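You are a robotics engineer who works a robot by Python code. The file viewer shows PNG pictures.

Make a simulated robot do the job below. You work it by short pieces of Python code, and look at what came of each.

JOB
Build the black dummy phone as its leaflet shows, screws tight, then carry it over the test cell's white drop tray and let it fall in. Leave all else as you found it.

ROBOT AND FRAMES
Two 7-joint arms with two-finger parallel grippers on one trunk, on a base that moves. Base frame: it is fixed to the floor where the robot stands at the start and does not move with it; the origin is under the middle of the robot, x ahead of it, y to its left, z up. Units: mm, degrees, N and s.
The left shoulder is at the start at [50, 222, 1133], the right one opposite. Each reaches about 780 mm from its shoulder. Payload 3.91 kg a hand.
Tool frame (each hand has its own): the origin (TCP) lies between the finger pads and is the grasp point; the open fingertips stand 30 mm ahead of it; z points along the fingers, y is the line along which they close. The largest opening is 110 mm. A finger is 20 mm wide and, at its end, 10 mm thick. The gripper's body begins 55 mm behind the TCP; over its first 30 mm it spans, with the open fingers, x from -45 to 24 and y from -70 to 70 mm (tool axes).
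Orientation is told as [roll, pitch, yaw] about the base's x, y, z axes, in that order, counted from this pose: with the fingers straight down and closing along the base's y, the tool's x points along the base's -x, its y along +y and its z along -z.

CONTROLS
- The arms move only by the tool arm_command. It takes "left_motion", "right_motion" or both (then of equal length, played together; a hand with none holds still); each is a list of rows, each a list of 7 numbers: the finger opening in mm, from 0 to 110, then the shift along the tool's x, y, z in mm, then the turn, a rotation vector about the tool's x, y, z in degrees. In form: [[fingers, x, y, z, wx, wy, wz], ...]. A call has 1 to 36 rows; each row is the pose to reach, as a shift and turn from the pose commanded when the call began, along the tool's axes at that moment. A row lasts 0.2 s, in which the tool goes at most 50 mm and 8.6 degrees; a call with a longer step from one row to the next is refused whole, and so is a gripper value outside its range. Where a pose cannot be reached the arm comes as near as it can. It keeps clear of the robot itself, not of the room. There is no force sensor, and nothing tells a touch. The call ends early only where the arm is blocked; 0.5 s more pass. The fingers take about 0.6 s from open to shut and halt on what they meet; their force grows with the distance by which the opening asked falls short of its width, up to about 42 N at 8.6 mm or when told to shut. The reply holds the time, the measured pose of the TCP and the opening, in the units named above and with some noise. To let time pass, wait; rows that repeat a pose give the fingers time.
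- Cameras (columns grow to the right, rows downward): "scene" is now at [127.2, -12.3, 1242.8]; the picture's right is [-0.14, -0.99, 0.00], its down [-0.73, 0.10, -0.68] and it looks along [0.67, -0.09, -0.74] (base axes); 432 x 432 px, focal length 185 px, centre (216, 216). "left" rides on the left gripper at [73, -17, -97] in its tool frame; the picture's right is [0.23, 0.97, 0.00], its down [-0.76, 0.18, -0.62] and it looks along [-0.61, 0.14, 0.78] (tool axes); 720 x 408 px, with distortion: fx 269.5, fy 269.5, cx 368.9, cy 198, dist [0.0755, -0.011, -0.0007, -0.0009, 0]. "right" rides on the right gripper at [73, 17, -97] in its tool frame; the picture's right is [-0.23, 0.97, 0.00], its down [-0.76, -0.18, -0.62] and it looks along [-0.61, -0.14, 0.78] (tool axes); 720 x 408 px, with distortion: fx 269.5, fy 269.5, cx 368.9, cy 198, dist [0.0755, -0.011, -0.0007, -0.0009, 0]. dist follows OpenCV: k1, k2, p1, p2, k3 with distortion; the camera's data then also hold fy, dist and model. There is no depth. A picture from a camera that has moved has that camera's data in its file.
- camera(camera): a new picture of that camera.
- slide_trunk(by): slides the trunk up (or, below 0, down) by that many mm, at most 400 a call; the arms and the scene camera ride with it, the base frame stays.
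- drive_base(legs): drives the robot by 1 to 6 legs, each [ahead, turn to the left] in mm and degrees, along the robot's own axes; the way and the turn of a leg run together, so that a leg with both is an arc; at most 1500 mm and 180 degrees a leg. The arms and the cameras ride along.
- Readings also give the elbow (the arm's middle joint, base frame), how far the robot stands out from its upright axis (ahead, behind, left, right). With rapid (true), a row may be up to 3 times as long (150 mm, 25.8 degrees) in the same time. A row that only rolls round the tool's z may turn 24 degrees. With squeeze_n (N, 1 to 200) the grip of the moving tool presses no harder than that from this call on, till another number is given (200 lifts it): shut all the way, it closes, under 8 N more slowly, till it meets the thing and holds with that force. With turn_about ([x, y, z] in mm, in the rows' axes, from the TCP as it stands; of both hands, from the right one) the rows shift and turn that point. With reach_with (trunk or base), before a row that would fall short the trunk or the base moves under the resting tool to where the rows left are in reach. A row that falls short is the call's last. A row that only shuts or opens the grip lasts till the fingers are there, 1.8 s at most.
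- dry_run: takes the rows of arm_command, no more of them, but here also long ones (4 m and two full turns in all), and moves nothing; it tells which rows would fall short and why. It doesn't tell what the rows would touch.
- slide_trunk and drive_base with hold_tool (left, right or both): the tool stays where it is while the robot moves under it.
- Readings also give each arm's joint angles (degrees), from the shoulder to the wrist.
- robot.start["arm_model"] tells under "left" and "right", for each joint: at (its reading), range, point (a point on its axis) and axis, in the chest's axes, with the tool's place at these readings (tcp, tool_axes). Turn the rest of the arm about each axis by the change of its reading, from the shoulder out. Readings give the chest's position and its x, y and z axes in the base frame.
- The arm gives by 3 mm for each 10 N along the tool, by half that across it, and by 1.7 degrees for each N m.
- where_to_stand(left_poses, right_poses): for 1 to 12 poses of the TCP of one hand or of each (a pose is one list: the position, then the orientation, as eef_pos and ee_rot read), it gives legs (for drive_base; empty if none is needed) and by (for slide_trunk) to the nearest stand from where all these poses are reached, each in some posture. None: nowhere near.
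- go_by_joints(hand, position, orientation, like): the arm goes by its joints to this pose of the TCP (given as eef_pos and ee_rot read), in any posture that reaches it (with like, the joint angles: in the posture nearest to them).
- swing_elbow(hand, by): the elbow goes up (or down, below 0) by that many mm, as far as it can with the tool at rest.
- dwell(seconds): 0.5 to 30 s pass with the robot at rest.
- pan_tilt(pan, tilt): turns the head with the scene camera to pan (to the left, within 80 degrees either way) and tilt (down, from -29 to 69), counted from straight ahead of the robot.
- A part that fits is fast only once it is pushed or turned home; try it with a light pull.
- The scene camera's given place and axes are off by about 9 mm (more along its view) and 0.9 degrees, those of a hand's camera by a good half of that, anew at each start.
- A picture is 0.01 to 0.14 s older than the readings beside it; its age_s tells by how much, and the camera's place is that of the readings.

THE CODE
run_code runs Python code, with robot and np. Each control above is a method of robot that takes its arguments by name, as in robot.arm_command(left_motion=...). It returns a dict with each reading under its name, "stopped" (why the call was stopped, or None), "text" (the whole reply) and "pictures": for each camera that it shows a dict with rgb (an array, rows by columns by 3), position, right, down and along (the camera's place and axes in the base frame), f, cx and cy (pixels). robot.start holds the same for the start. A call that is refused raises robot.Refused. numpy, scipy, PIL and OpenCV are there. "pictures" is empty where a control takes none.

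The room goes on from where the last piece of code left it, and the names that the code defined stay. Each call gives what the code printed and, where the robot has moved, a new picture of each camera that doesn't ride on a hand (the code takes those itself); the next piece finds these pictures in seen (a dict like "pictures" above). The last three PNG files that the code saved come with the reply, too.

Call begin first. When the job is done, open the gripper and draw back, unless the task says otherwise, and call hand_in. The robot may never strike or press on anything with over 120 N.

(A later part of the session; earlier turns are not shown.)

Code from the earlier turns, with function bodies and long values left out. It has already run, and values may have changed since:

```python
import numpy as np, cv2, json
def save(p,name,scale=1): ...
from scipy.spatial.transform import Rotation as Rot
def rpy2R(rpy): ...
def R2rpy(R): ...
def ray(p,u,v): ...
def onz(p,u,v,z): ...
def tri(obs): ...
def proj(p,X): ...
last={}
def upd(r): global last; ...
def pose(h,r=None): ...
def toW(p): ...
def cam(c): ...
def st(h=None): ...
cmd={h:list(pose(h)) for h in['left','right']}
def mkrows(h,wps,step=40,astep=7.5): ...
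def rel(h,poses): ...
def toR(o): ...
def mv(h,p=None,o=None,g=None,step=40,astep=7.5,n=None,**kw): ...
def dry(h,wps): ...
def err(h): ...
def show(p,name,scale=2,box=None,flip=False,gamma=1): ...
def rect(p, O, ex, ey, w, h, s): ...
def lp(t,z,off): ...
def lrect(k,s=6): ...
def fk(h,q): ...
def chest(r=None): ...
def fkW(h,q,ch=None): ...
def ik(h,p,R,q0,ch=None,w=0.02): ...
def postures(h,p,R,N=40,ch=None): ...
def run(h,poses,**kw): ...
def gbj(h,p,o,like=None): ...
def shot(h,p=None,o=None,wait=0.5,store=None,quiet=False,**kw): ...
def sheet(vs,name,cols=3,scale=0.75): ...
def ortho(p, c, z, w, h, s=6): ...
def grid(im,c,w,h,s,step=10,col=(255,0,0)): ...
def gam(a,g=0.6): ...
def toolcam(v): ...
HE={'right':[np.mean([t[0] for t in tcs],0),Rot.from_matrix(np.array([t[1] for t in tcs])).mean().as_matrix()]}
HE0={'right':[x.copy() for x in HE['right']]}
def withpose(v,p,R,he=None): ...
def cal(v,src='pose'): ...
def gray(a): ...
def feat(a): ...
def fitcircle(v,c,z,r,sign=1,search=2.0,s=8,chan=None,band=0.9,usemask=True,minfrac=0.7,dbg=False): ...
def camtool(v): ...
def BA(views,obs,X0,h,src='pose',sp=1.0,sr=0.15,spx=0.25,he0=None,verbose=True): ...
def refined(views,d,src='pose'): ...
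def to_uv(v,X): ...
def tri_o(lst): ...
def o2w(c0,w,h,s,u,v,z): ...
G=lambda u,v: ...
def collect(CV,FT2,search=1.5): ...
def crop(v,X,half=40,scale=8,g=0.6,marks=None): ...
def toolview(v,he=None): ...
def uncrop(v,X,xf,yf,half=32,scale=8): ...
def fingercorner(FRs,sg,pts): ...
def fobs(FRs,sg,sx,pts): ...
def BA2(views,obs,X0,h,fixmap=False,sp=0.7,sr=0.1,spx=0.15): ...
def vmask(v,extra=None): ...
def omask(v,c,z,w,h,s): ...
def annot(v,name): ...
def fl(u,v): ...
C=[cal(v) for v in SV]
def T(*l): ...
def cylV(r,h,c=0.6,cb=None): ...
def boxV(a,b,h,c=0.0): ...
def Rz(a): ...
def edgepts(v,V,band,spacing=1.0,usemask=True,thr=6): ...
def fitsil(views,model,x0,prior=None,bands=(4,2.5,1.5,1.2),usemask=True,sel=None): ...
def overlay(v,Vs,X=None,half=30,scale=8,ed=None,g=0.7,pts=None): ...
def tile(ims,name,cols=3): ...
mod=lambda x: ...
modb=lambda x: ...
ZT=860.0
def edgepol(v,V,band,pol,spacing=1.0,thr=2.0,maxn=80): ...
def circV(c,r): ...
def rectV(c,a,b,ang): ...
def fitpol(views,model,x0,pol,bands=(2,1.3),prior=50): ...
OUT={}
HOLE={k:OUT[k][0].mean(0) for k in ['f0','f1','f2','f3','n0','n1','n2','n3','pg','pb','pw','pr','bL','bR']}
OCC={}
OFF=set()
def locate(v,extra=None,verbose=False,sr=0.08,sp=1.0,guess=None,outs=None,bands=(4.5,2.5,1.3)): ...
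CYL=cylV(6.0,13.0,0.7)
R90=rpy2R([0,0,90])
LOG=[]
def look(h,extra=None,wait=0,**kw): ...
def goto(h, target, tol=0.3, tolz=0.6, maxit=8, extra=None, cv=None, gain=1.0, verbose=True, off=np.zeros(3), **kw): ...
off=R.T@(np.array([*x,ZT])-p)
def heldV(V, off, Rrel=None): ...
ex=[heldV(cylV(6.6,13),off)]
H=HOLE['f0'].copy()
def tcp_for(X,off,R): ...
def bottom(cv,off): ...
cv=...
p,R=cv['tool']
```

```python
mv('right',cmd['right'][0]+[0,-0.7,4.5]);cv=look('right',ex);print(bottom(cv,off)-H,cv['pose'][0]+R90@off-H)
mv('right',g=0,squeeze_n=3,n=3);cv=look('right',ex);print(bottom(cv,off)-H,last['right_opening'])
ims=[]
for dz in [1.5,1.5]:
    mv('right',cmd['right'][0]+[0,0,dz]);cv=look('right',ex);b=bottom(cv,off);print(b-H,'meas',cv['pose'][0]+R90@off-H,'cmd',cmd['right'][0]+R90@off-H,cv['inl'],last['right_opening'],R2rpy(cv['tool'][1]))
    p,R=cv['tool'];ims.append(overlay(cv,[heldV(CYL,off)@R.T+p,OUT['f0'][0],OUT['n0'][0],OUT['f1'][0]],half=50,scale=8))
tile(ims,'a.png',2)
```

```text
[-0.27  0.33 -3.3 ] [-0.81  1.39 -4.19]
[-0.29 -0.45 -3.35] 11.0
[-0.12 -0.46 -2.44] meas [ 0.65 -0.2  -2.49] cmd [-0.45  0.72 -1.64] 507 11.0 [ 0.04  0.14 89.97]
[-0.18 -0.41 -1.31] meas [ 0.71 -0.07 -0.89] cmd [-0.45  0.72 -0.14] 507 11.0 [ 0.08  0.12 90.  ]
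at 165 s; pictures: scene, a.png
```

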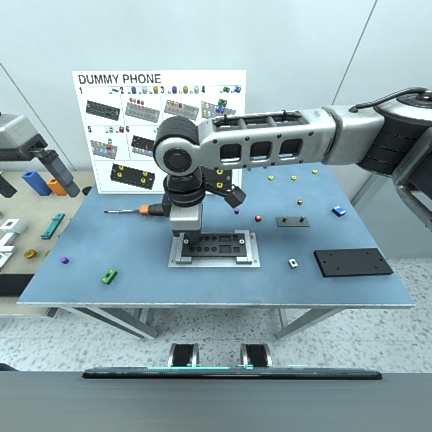

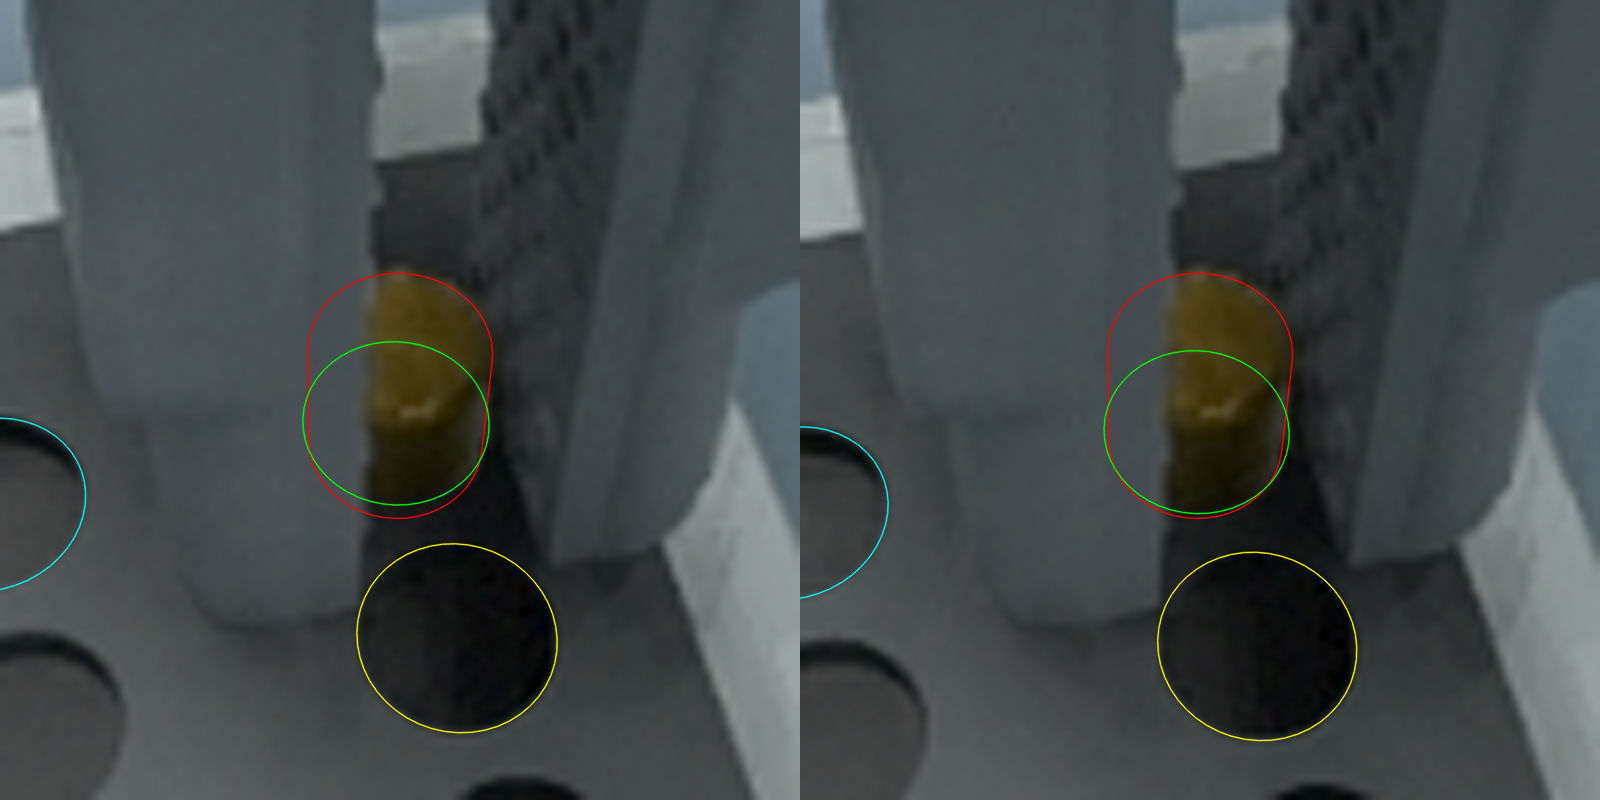

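```python
mv('right',g=0,squeeze_n=42,n=3);print(last['right_opening'])
def rep(tag=''):
    global cv
    cv=look('right',ex);b=bottom(cv,off);print(tag,b-H,'meas',cv['pose'][0]+R90@off-H,'cmd',cmd['right'][0]+R90@off-H,cv['inl'],last['right_opening'],R2rpy(cv['tool'][1]))
    p,R=cv['tool'];return overlay(cv,[heldV(CYL,off)@R.T+p,OUT['f0'][0],OUT['n0'][0],OUT['f1'][0]],half=35,scale=8)
ims=[]
for dz in [-3,-3,-3,-3]:
    mv('right',cmd['right'][0]+[0,0.1,dz],n=2);im=rep()
ims.append(im)
mv('right',cmd['right'][0]+[0,0,8.5],n=3);ims.append(rep('unload'))
mv('right',g=0,squeeze_n=2,n=3)
for dz in [1.5,1.5]:
    mv('right',cmd['right'][0]+[0,0,dz]);im=rep('pull')
ims.append(im)
tile(ims,'a.png',3)
```

```text
10.3
 [ 0.45 -0.34 -3.35] meas [ 1.58 -0.38 -4.59] cmd [-0.45  0.82 -3.14] 487 10.3 [ 0.2   0.14 90.06]
 [ 0.48  0.04 -3.3 ] meas [ 1.49  0.13 -4.69] cmd [-0.45  0.92 -6.14] 501 10.3 [-0.13  0.12 90.  ]
 [ 0.38  0.18 -3.53] meas [-0.05 -0.04 -3.59] cmd [-0.45  1.02 -9.14] 520 10.3 [-0.21  0.01 90.04]
 [ 0.43  0.27 -3.55] meas [-0.12  0.15 -3.69] cmd [ -0.45   1.12 -12.14] 512 10.3 [-0.46 -0.02 89.95]
unload [-0.12 -0.03 -3.29] meas [-0.55 -0.12 -3.29] cmd [-0.45  1.12 -3.64] 507 10.3 [-0.06 -0.03 90.  ]
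pull [-0.31 -0.19 -3.34] meas [-0.51  0.32 -2.69] cmd [-0.45  1.12 -2.14] 494 11.6 [ 0.04 -0.06 90.03]
pull [ 0.47 -0.29 -1.2 ] meas [ 0.23  0.07 -0.69] cmd [-0.45  1.12 -0.64] 521 11.6 [-0.15 -0.1  90.03]
at 170 s; pictures: scene, a.png
```

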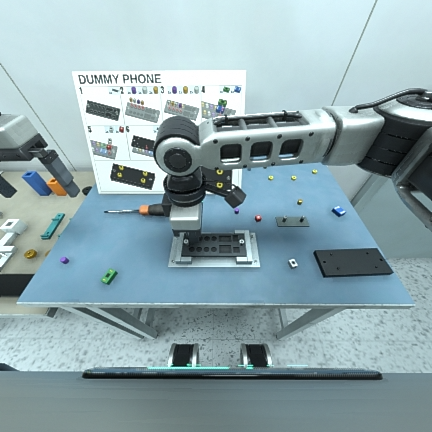

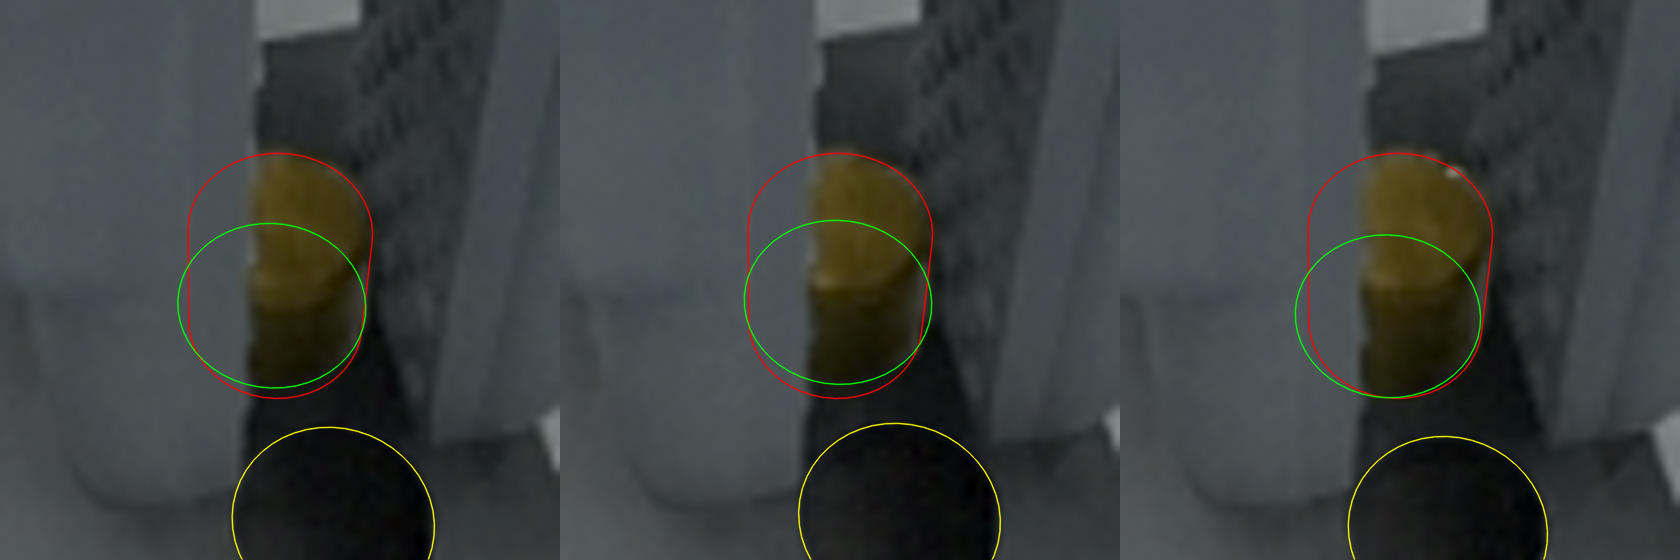

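```python
mv('right',cmd['right'][0]+[0,0,-3.2],n=2);rep('down')
mv('right',g=16,n=2);print(last['right_opening'])
mv('right',cmd['right'][0]+[0,0,12],step=6);mv('right',cmd['right'][0]+[0,-10,25],g=30)
OFF.add('f0');OCC['f0']=cylV(6.5,10.3)+HOLE['f0']
cv=look('right',verbose=True)
tile([overlay(cv,[CYL+HOLE['f0']-[0,0,3]],half=50,scale=8)],'a.png',1)
```

```text
down [ 0.63  0.21 -3.38] meas [ 1.72  0.64 -3.89] cmd [-0.45  1.12 -3.84] 507 11.6 [-0.05 -0.09 90.02]
16.6
loc [650.18  45.8  951.75] [-0.11 -0.31 89.99] vs meas [-0.94 -1.92 -0.25  0.01 -0.01  0.19] n 525 479 med 0.08 sd [0.09 0.08 0.1 ]
at 174 s; pictures: scene, a.png
```

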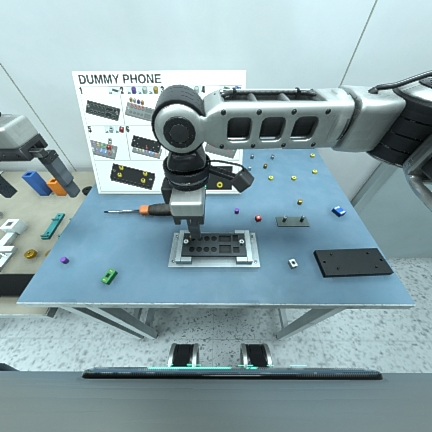

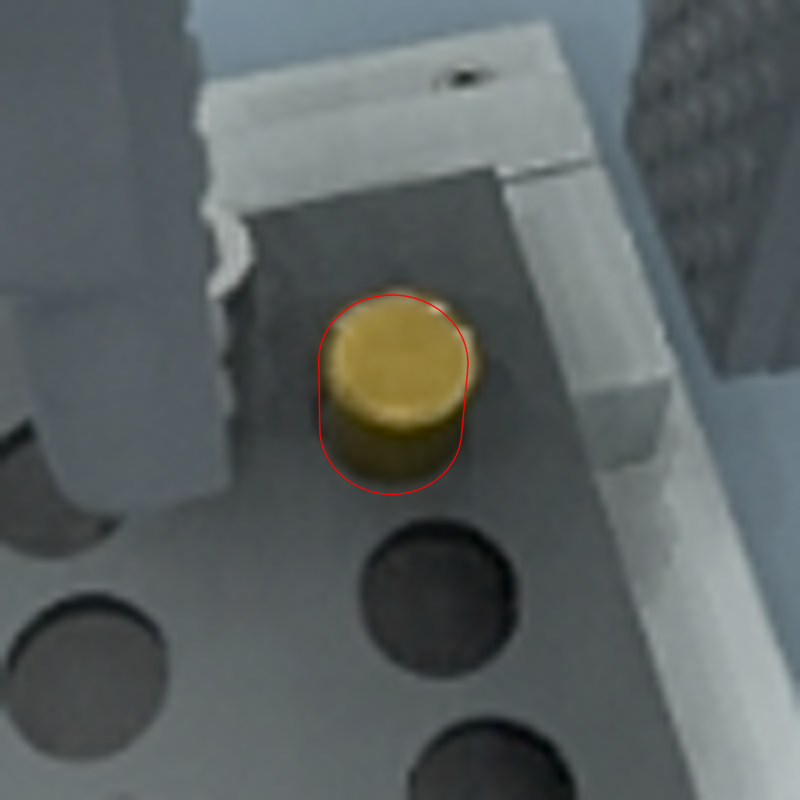

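```python
def camz(v):
    # blend of the two pose readings
    pc=v['position']-v['pose'][1]@HE0[v['name']][0]
    return 0.6*v['pose'][0]+0.4*pc
def look2(h,extra=None,jig=True,wait=0):
    c=shot(h,wait=wait,quiet=True);c['pose']=(camz(c),c['pose'][1])
    cv=locate(c,extra) if jig else None
    if cv is None or cv['inl']<120 or cv['inl']<0.6*cv['nf']:
        cv=cal(c);cv['tool']=c['pose'];cv['inl']=0;cv['nf']=0;cv['mask']=vmask(c,extra)
    return cv
def offs(R,dx=0,tip=6.3,ahead=3.0):
    zt=R[:,2];th=np.degrees(np.arccos(-zt[2]))
    if th<3: return np.array([dx,0,30+tip])
    a=np.array([zt[0],zt[1],0]);a/=np.linalg.norm(a)
    return np.array([9.6,0,30])+R.T@(ahead*a-np.array([0,0,tip]))
def approach(h,V,X,R,od,hts=(32,15),jig=True,tol=0.7,name='a.png',rot=False,ang=0,bands0=(6,4,2.5,1.3)):
    X=np.array(X,float);ims=[];a=ang
    bias=np.zeros(3)
    for k,dz in enumerate(hts):
        for it in range(4 if k==len(hts)-1 else 1):
            mv(h,X+[0,0,dz]-R@od+bias,R,step=25)
            cv=look2(h,jig=jig)
            if rot: x,inf=fitsil([cv],lambda x:V@Rz(x[2]).T+[x[0],x[1],X[2]],[X[0],X[1],a],prior=[3,3,10],bands=bands0 if k==0 else (3,2,1.3));a=x[2]
            else: x,inf=fitsil([cv],lambda x:V+[x[0],x[1],X[2]],X[:2],prior=[3,3],bands=bands0 if k==0 else (3,2,1.3))
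            X[:2]=x[:2];p,Rt=cv['tool'];e=X+[0,0,dz]-(p+Rt@od)
            bias+=0.7*(cmd[h][0]+R@od-(p+Rt@od)-bias)
            print(' dz',dz,'part',x,'e',e,'pts',inf['inl'],inf['n'],inf['N'],'jig',cv['inl'])
            if np.linalg.norm(e[:2])<tol and abs(e[2])<tol*1.2: break
        ims.append(overlay(cv,V@Rz(a).T+X,half=45,scale=6,ed=inf['ed'][0]))
    if name: tile(ims,name,len(ims))
    return dict(X=X,a=a,cv=cv,e=e,ims=ims,bias=bias)
def grasp(h,V,ap,sq=20,lift=45,name='a.png'):
    cv=ap['cv'];p,R=cv['tool'];off=R.T@(ap['X']-p);print('off before closing',off)
    mv(h,g=0,squeeze_n=sq);upd(robot.dwell(seconds=0.5));off[1]=0.05 if h=='right' else 0
    Rrel=R.T@Rz(ap['a']);Vt=V@Rrel.T+off
    mv(h,cmd[h][0]+[0,0,lift],step=15);c=shot(h,wait=0,quiet=True);print('opening',c['open'])
    ims=ap['ims'][-1:]+[overlay(toolview(c),Vt,half=45,scale=6)]
    if name: tile(ims,name,2)
    return dict(off=off,Vt=Vt,Rrel=Rrel,R=cmd[h][1].copy(),ims=ims,c=c)
def setdown(h,G,xy,R,hover=40,g=26):
    X=np.array([xy[0],xy[1],ZT]);mv(h,X+[0,0,hover]-R@G['off'],R,step=30)
    mv(h,X+[0,0,5]-R@G['off'],R,step=12);c=shot(h,wait=0,quiet=True);z=(camz(c)+c['pose'][1]@G['off'])[2]-ZT
    mv(h,cmd[h][0]-[0,0,z+0.7],step=3);c=shot(h,wait=0,quiet=True);b=camz(c)+c['pose'][1]@G['off'];print('set down at',b)
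    mv(h,g=last[h+'_opening']+6,n=2);mv(h,g=g);mv(h,cmd[h][0]+[0,0,40],step=14)
    return b
mv('right',[700,-130,975],None,g=28)
Rg=rpy2R([0,-35,75]);od=offs(Rg,tip=3.0);print(od)
Xg=np.array([937.4,-110.1,ZT])
wp=[([800,-220,965],[0,-20,75]),([900,-190,950],[0,-35,75]),(Xg+[0,0,35]-Rg@od,Rg),(Xg-Rg@od,Rg)]
print(dry('right',wp))
for p,o in wp[:2]: mv('right',p,o)
ap=approach('right',CYL,Xg,Rg,od,hts=(35,),jig=False,tol=3)
show(ap['cv'],'b.png',2,flip=True);st('right')
```

```text
[ 8.86 -0.   34.18]
every row is in reach
 dz 35 part [ 938.58 -107.82] e [0.6  3.37 1.  ] pts 55 70 90 jig 0
 dz 35 part [ 939.7  -105.54] e [1.67 2.78 0.14] pts 64 88 90 jig 0
 dz 35 part [ 938.4  -105.61] e [-0.5  -0.43 -0.67] pts 46 79 90 jig 0
right W [ 935.   -117.69  928.2 ] rpy [ -0.1 -35.   75.2] open 28.6 q [78.5, 21.3, -73.7, 45.9, 102.7, -70.3, -57.4] elb [ 634.05 -314.61 1083.5 ]
t 180.5 stopped None
at 181 s; pictures: scene, a.png, b.png
```

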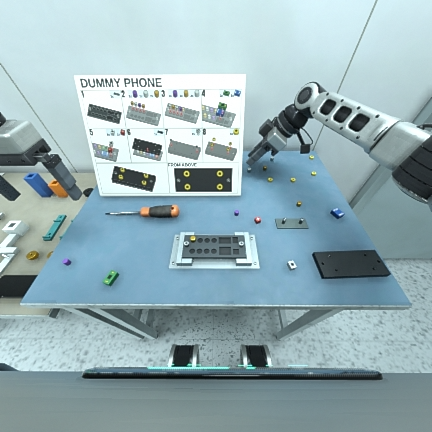

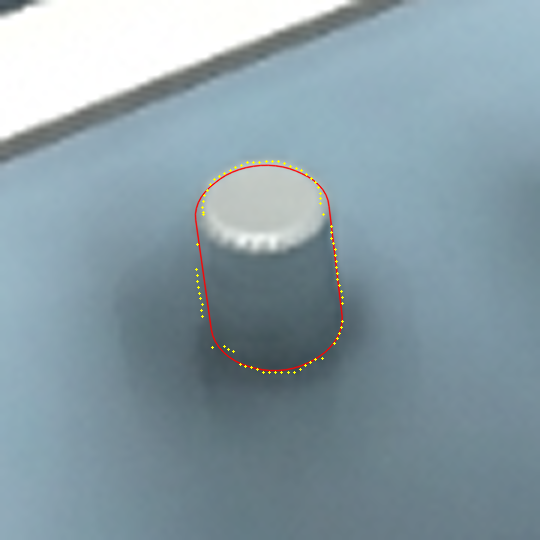

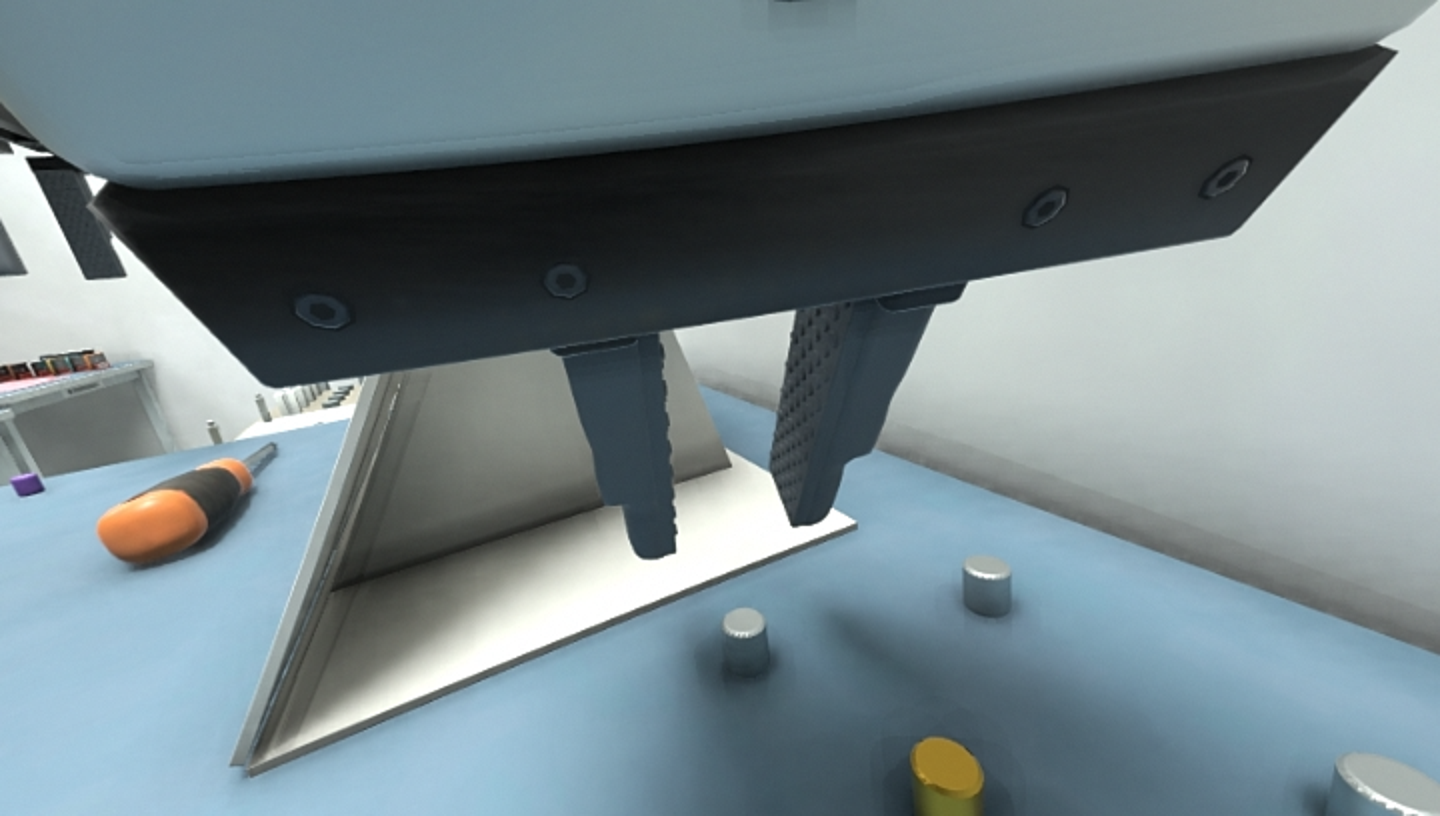

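```python
cv=ap['cv']
x,inf=fitsil([cv],lambda x:CYL+x,[*ap['X']],prior=[5,5,5],bands=(2.5,2,1.3));print(x,inf['sd'],inf['inl'],inf['n'])
x3,inf3=fitsil([cv],lambda x:CYL+x,onz(cv,*fl(987,567),873)-[0,0,13],prior=[5,5,5],bands=(4,2.5,2,1.3));print(x3,inf3['sd'],inf3['inl'],inf3['n'])
for nm,a,b in [('g1',(572,499),(744,622)),('g3',(684,432),(987,567)),('gold',(680,526),(945,764))]:
    print(nm,tri([(C[4],*fl(*a)),(cv,*fl(*b))]))
xx,i2=fitsil([C[3],C[4],cv],lambda x:cylV(x[3],x[4],0.7)+x[:3],[*x,6,13],prior=[5,5,5,1,1]);print(xx,i2['inl'],i2['n'])
print(cv['pose'][0],cv['cmd'][0],fkW('right',cv['q'],cv['chest'])[0])
```

```text
[ 936.78 -108.61  862.85] [0.2  0.37 0.34] 65 79
[1006.74 -124.62  860.86] [0.34 0.26 0.29] 86 89
g1 (array([ 935.74, -112.29,  878.44]), [0.15, 0.15])
g3 (array([1004.75, -127.61,  875.56]), [0.94, 0.94])
gold (array([ 923.76, -183.68,  910.66]), [0.61, 0.61])
[ 936.11 -111.24  864.67    5.33   13.59] 125 171
[ 935.69 -117.1   928.75] [ 936.49 -116.35  928.88] [ 936.28 -117.03  930.72]
at 181 s; pictures: none, as the robot has not moved
```

```python
od=offs(Rg,tip=3.5,ahead=3.5)
ap=approach('right',CYL,[937.2,-107.5,861],Rg,od,hts=(12,0),jig=False,tol=1.2)
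G=grasp('right',CYL,ap,lift=40,name='b.png')
```

```text
dz 12 part [ 938.5  -105.75] e [1.55 0.65 0.99] pts 79 91 91 jig 0
 dz 0 part [ 938.57 -106.2 ] e [ 0.11 -0.1  -0.03] pts 76 87 94 jig 0
off before closing [ 8.82 -0.13 34.86]
opening 11.0
at 185 s; pictures: scene, a.png, b.png
```

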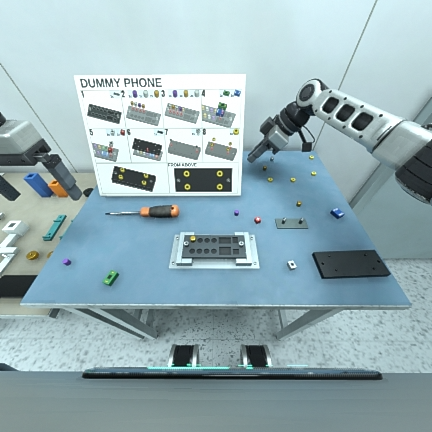

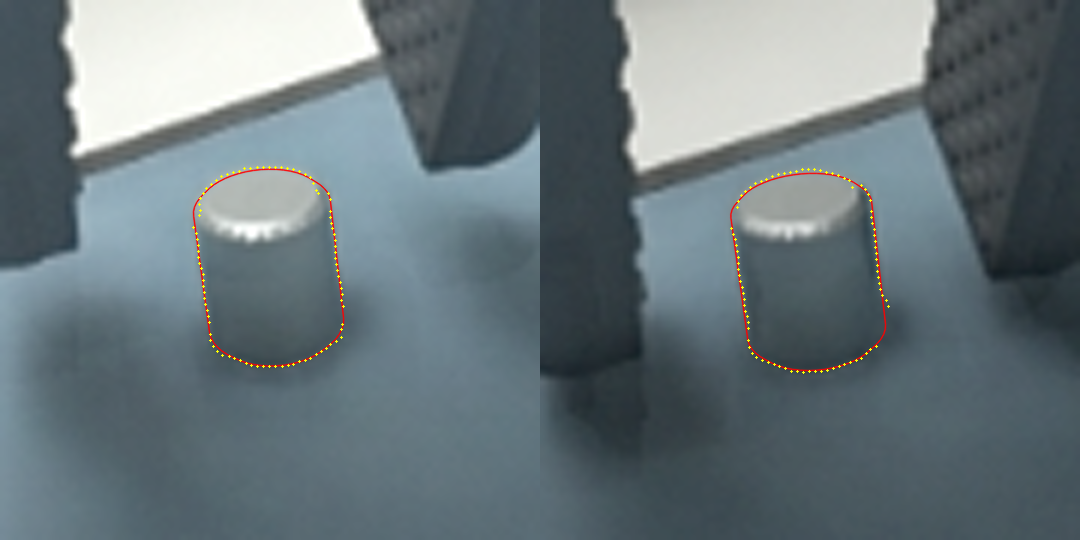

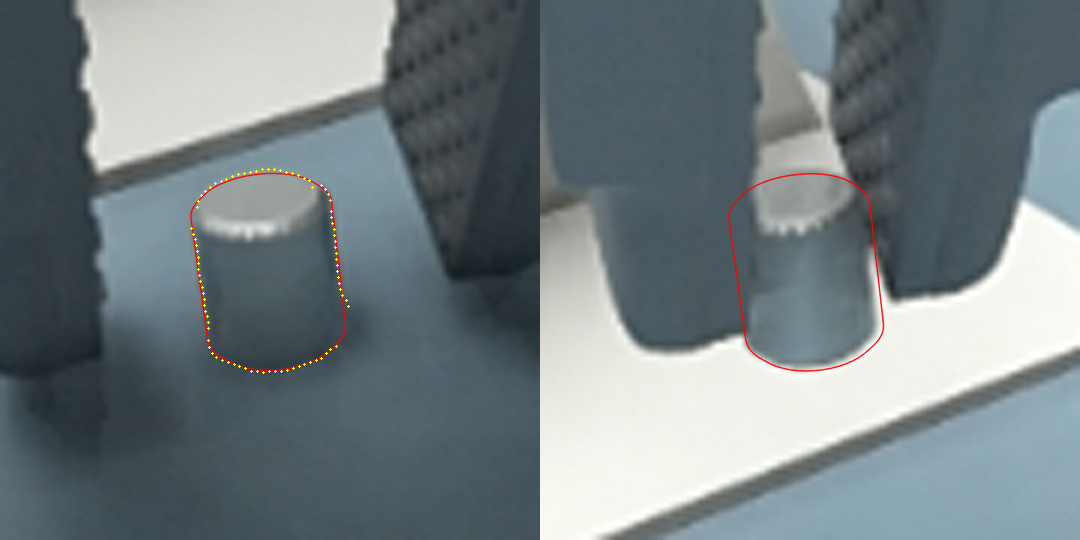

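```python
STG=np.array([706.,-3.])
def via(h,G,pts):
    for X,R in pts:
        R=toR(R);ok=mv(h,np.array(X,float)-R@G['off'],R)
        assert ok
Rs=rpy2R([0,-35,90])
via('right',G,[([880,-190,915],Rg),([740,-140,920],Rs)])
b=setdown('right',G,STG,Rs,hover=50)
mv('right',[b[0],b[1]-20,940],R90)
od=offs(R90,dx=0)
ap=approach('right',CYL,[b[0],b[1],ZT],R90,od,hts=(22,0),tol=0.8)
```

```text
set down at [704.72  -4.56 860.61]
 dz 22 part [704.84  -3.61] e [0.41 2.69 2.  ] pts 64 72 74 jig 789
 dz 0 part [704.66  -3.77] e [-0.29  0.03  0.67] pts 61 74 84 jig 715
at 196 s; pictures: scene, a.png
```

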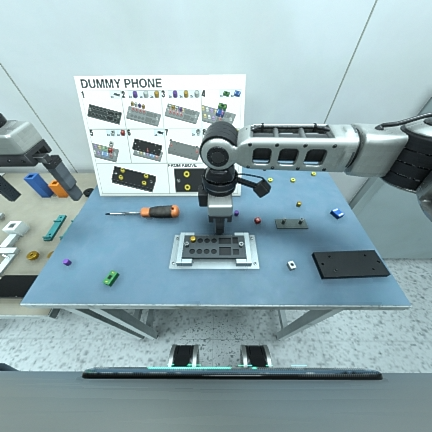

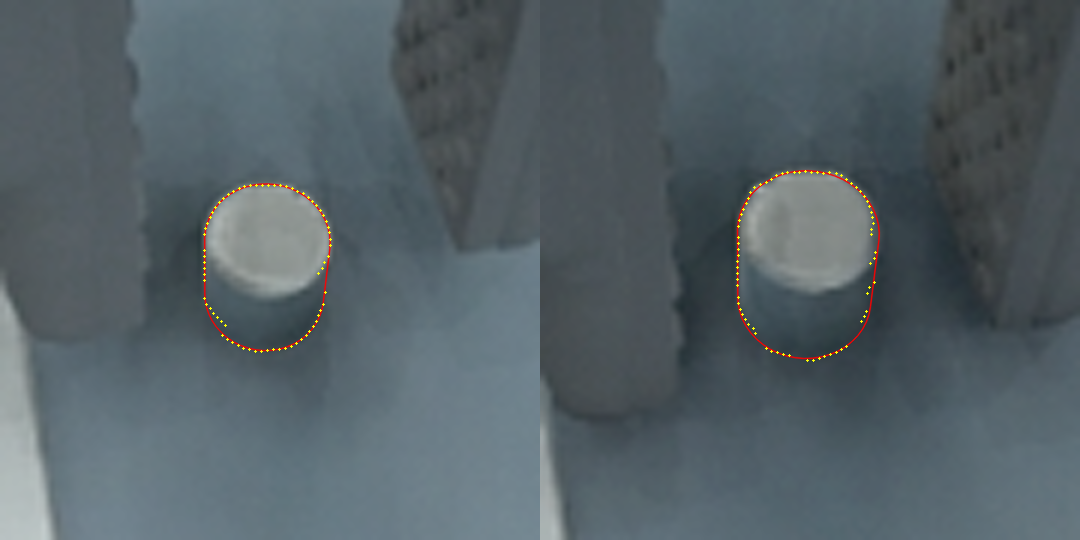

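```python
def grow(Vt,k=0.7):
    c=Vt.mean(0);d=Vt-c;return c+d*(1+k/np.abs(d).max(0))
def insert(h,G,H,R,depth=3.0,z_hi=903,z_mid=6.5,tol=0.5,name='b.png',outs=(),press=1.5,maxtry=4,tolmid=0.9):
    off=G['off'];ex=[grow(G['Vt'])];H=np.array(H,float)
    mv(h,[H[0],H[1],z_hi]-R@off,R,step=25)
    cv,e=goto(h,H+[0,0,z_mid],tol=tolmid,tolz=1,extra=ex,off=off,verbose=False,maxit=5);print('mid',e,cv['inl'],cv['nf'],R2rpy(cv['tool'][1]))
    assert cv['inl']>100
    ok=False
    for t in range(maxtry):
        cv,e=goto(h,H+[0,0,1.3],tol=tol,tolz=0.9,extra=ex,off=off,cv=cv,maxit=6,verbose=False);print('low',e,cv['inl'])
        b=bottom(cv,off)-H;zc=b[2];z0=cmd[h][0][2]-b[2]
        for k in range(8):
            lat=-b[:2]*0.5 if b[2]>-0.8 else np.zeros(2)
            mv(h,cmd[h][0]+[lat[0],lat[1],-1.3]);cv=look(h,ex);b=bottom(cv,off)-H;over=b[2]-(cmd[h][0][2]-z0)
            print('   b',b,'over %.1f'%over,cv['inl'])
            if b[2]<-depth+0.55 and over>press-0.8: ok=True;break
            if over>2.8: break
        if ok: break
        print('stuck');mv(h,cmd[h][0]+[0,0,over+2]);cv=None
    if cv is None: cv=look(h,ex)
    p,Rt=cv['tool']
    if name: tile([overlay(cv,[G['Vt']@Rt.T+p]+[OUT[k][0] for k in outs],half=50,scale=7)],name,1)
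    return ok,b,over
def release(h,over,dg=4.2,up=12,shift=(0,0,0)):
    if over>1.0: mv(h,cmd[h][0]+[0,0,over-0.8])
    mv(h,cmd[h][0]+np.array(shift),g=last[h+'_opening']+dg,n=2);print('open',last[h+'_opening'])
    mv(h,cmd[h][0]+[0,0,up],step=6);mv(h,cmd[h][0]+[0,0,25],g=28)
def done_cyl(h,k,name='c.png'):
    OFF.add(k);OCC[k]=cylV(6.5,10.3)+HOLE[k]
    cv=look(h,verbose=True)
    tile([overlay(cv,[cylV(6,10,.7,0)+HOLE[k]],half=60,scale=7)],name,1)
G=grasp('right',CYL,ap)
ok,b,over=insert('right',G,HOLE['f1'],R90,outs=['f1'])
if ok: release('right',over);done_cyl('right','f1')
```

```text
off before closing [-0.03  0.3  35.63]
opening 10.6
mid [ 0.71  0.55 -0.4 ] 488 517 [ 0.04  0.07 89.94]
low [-0.43 -0.09  0.31] 469
   b [1.41 1.31 1.14] over 1.5 495
   b [1.43 1.35 1.11] over 2.7 493
   b [1.4  1.33 1.08] over 4.0 486
stuck
low [ 0.4  -0.42  0.36] 473
   b [-0.5   0.47  0.8 ] over 1.2 463
   b [-0.56  0.12  0.77] over 2.4 468
   b [-0.33 -0.47  0.12] over 3.1 460
stuck
low [ 0.32 -0.32 -0.86] 474
   b [-0.89  0.49  0.33] over -0.5 464
   b [-0.89  0.49  0.35] over 0.8 466
   b [-0.83  0.5   0.25] over 2.0 472
   b [-0.71  0.53  0.18] over 3.2 472
stuck
low [ 0.35 -0.23 -0.18] 471
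   b [-0.42 -0.64  0.63] over 0.5 464
   b [ 0.15 -0.23  0.06] over 1.2 471
   b [ 0.17 -0.21  0.09] over 2.5 478
   b [ 0.08 -0.24 -0.01] over 3.7 473
stuck
at 214 s; pictures: scene, a.png, b.png
```

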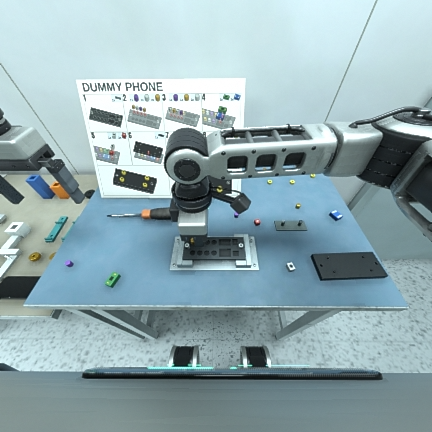

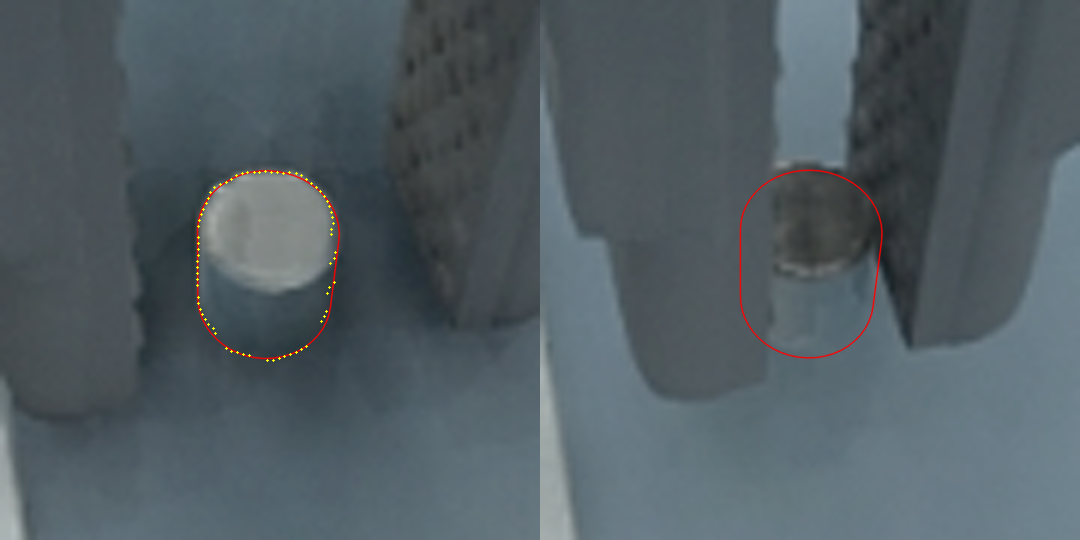

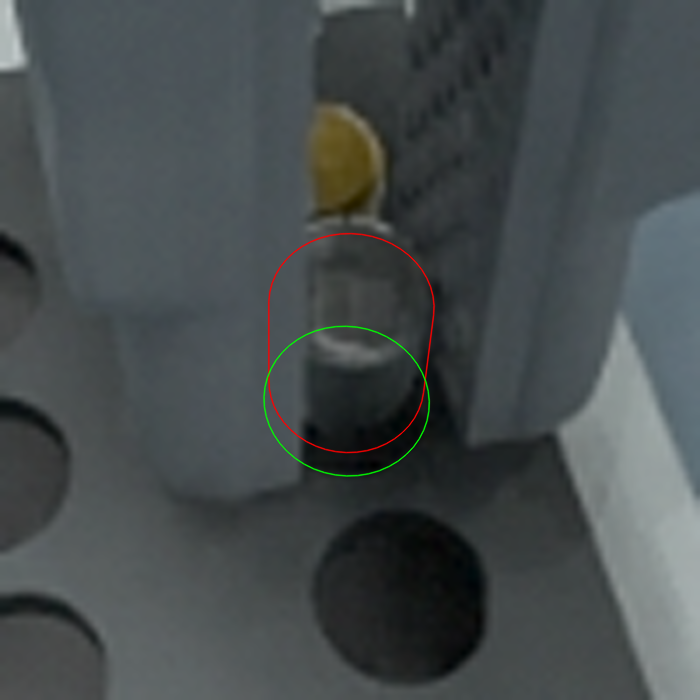

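```python
mv('right',cmd['right'][0]+[0,0,25],step=12)
mv('right',np.array([632,74,908])-R90@G['off'])
c=shot('right',wait=0.5,quiet=True);tv=toolview(c);print(c['open'])
tile([overlay(tv,G['Vt'],half=28,scale=14,g=0.6),overlay(toolview(G['c']),G['Vt'],half=28,scale=14,g=0.6)],'a.png',2)
```

```text
10.6
at 216 s; pictures: scene, a.png
```

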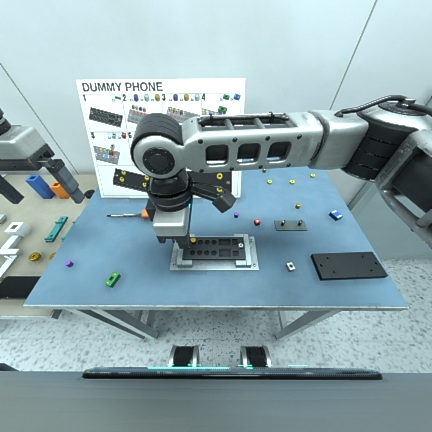

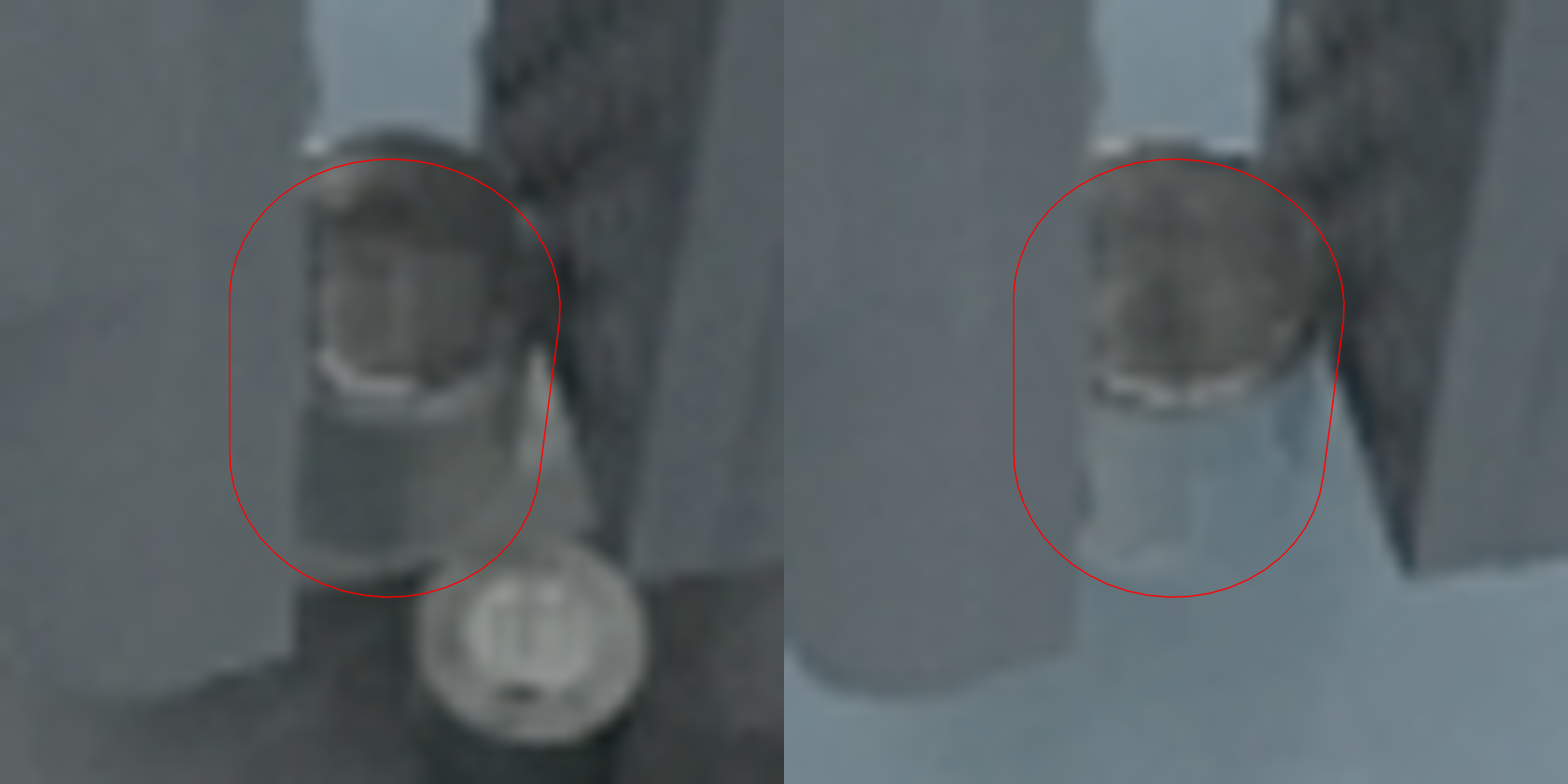

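```python
mv('right',cmd['right'][0]+[0,0,30]);mv('right',[680,-260,990])
CL=[]
mv('left',[660,200,1010],[0,0,0])
views=[([645,10,1000],[0,0,0]),([645,10,965],[0,0,0]),([630,35,960],[0,0,0]),([650,-15,960],[0,0,0]),([640,10,990],[0,0,-30]),([640,10,965],[0,0,-60]),([640,10,960],[0,0,-90]),([640,0,990],[0,0,-90]),([640,10,960],[0,0,-45]),
([640,10,965],[0,0,30]),([640,10,970],[0,0,60]),([640,10,965],[0,0,85]),([640,10,985],[0,20,0]),([635,10,980],[0,-15,0]),([640,10,985],[-20,0,0]),([640,10,985],[15,0,0]),([640,10,950],[0,0,0])]
for p,o in views:
    t=dry('left',[(p,o)])
    if 'every row' not in t: print('skip',p,o,t[:200]);continue
    shot('left',p,o,0.5,CL,quiet=True)
mv('left',[570,130,960],[0,0,0])
FL=[]
for g in [110,50,24]:
    mv('left',g=g);c=shot('left',store=FL,quiet=True)
tcs=[toolcam(v) for v in CL]
HE0['left']=[np.array([73,-17,-97.]),Rot.from_matrix(np.array([t[1] for t in tcs])).mean().as_matrix()];HE['left']=[x.copy() for x in HE0['left']]
HE0['right'][0]
ims=[]
for v in FL:
    tv=toolview(v);o=v['open']/2
    for sg in [1,-1]:
        ims.append(crop(tv,[0,sg*(o+4),22],32,8))
tile(ims,'a.png',2);sheet(CL,'b.png',4,0.5);print(len(CL))
```

```text
17
at 256 s; pictures: scene, a.png, b.png
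```

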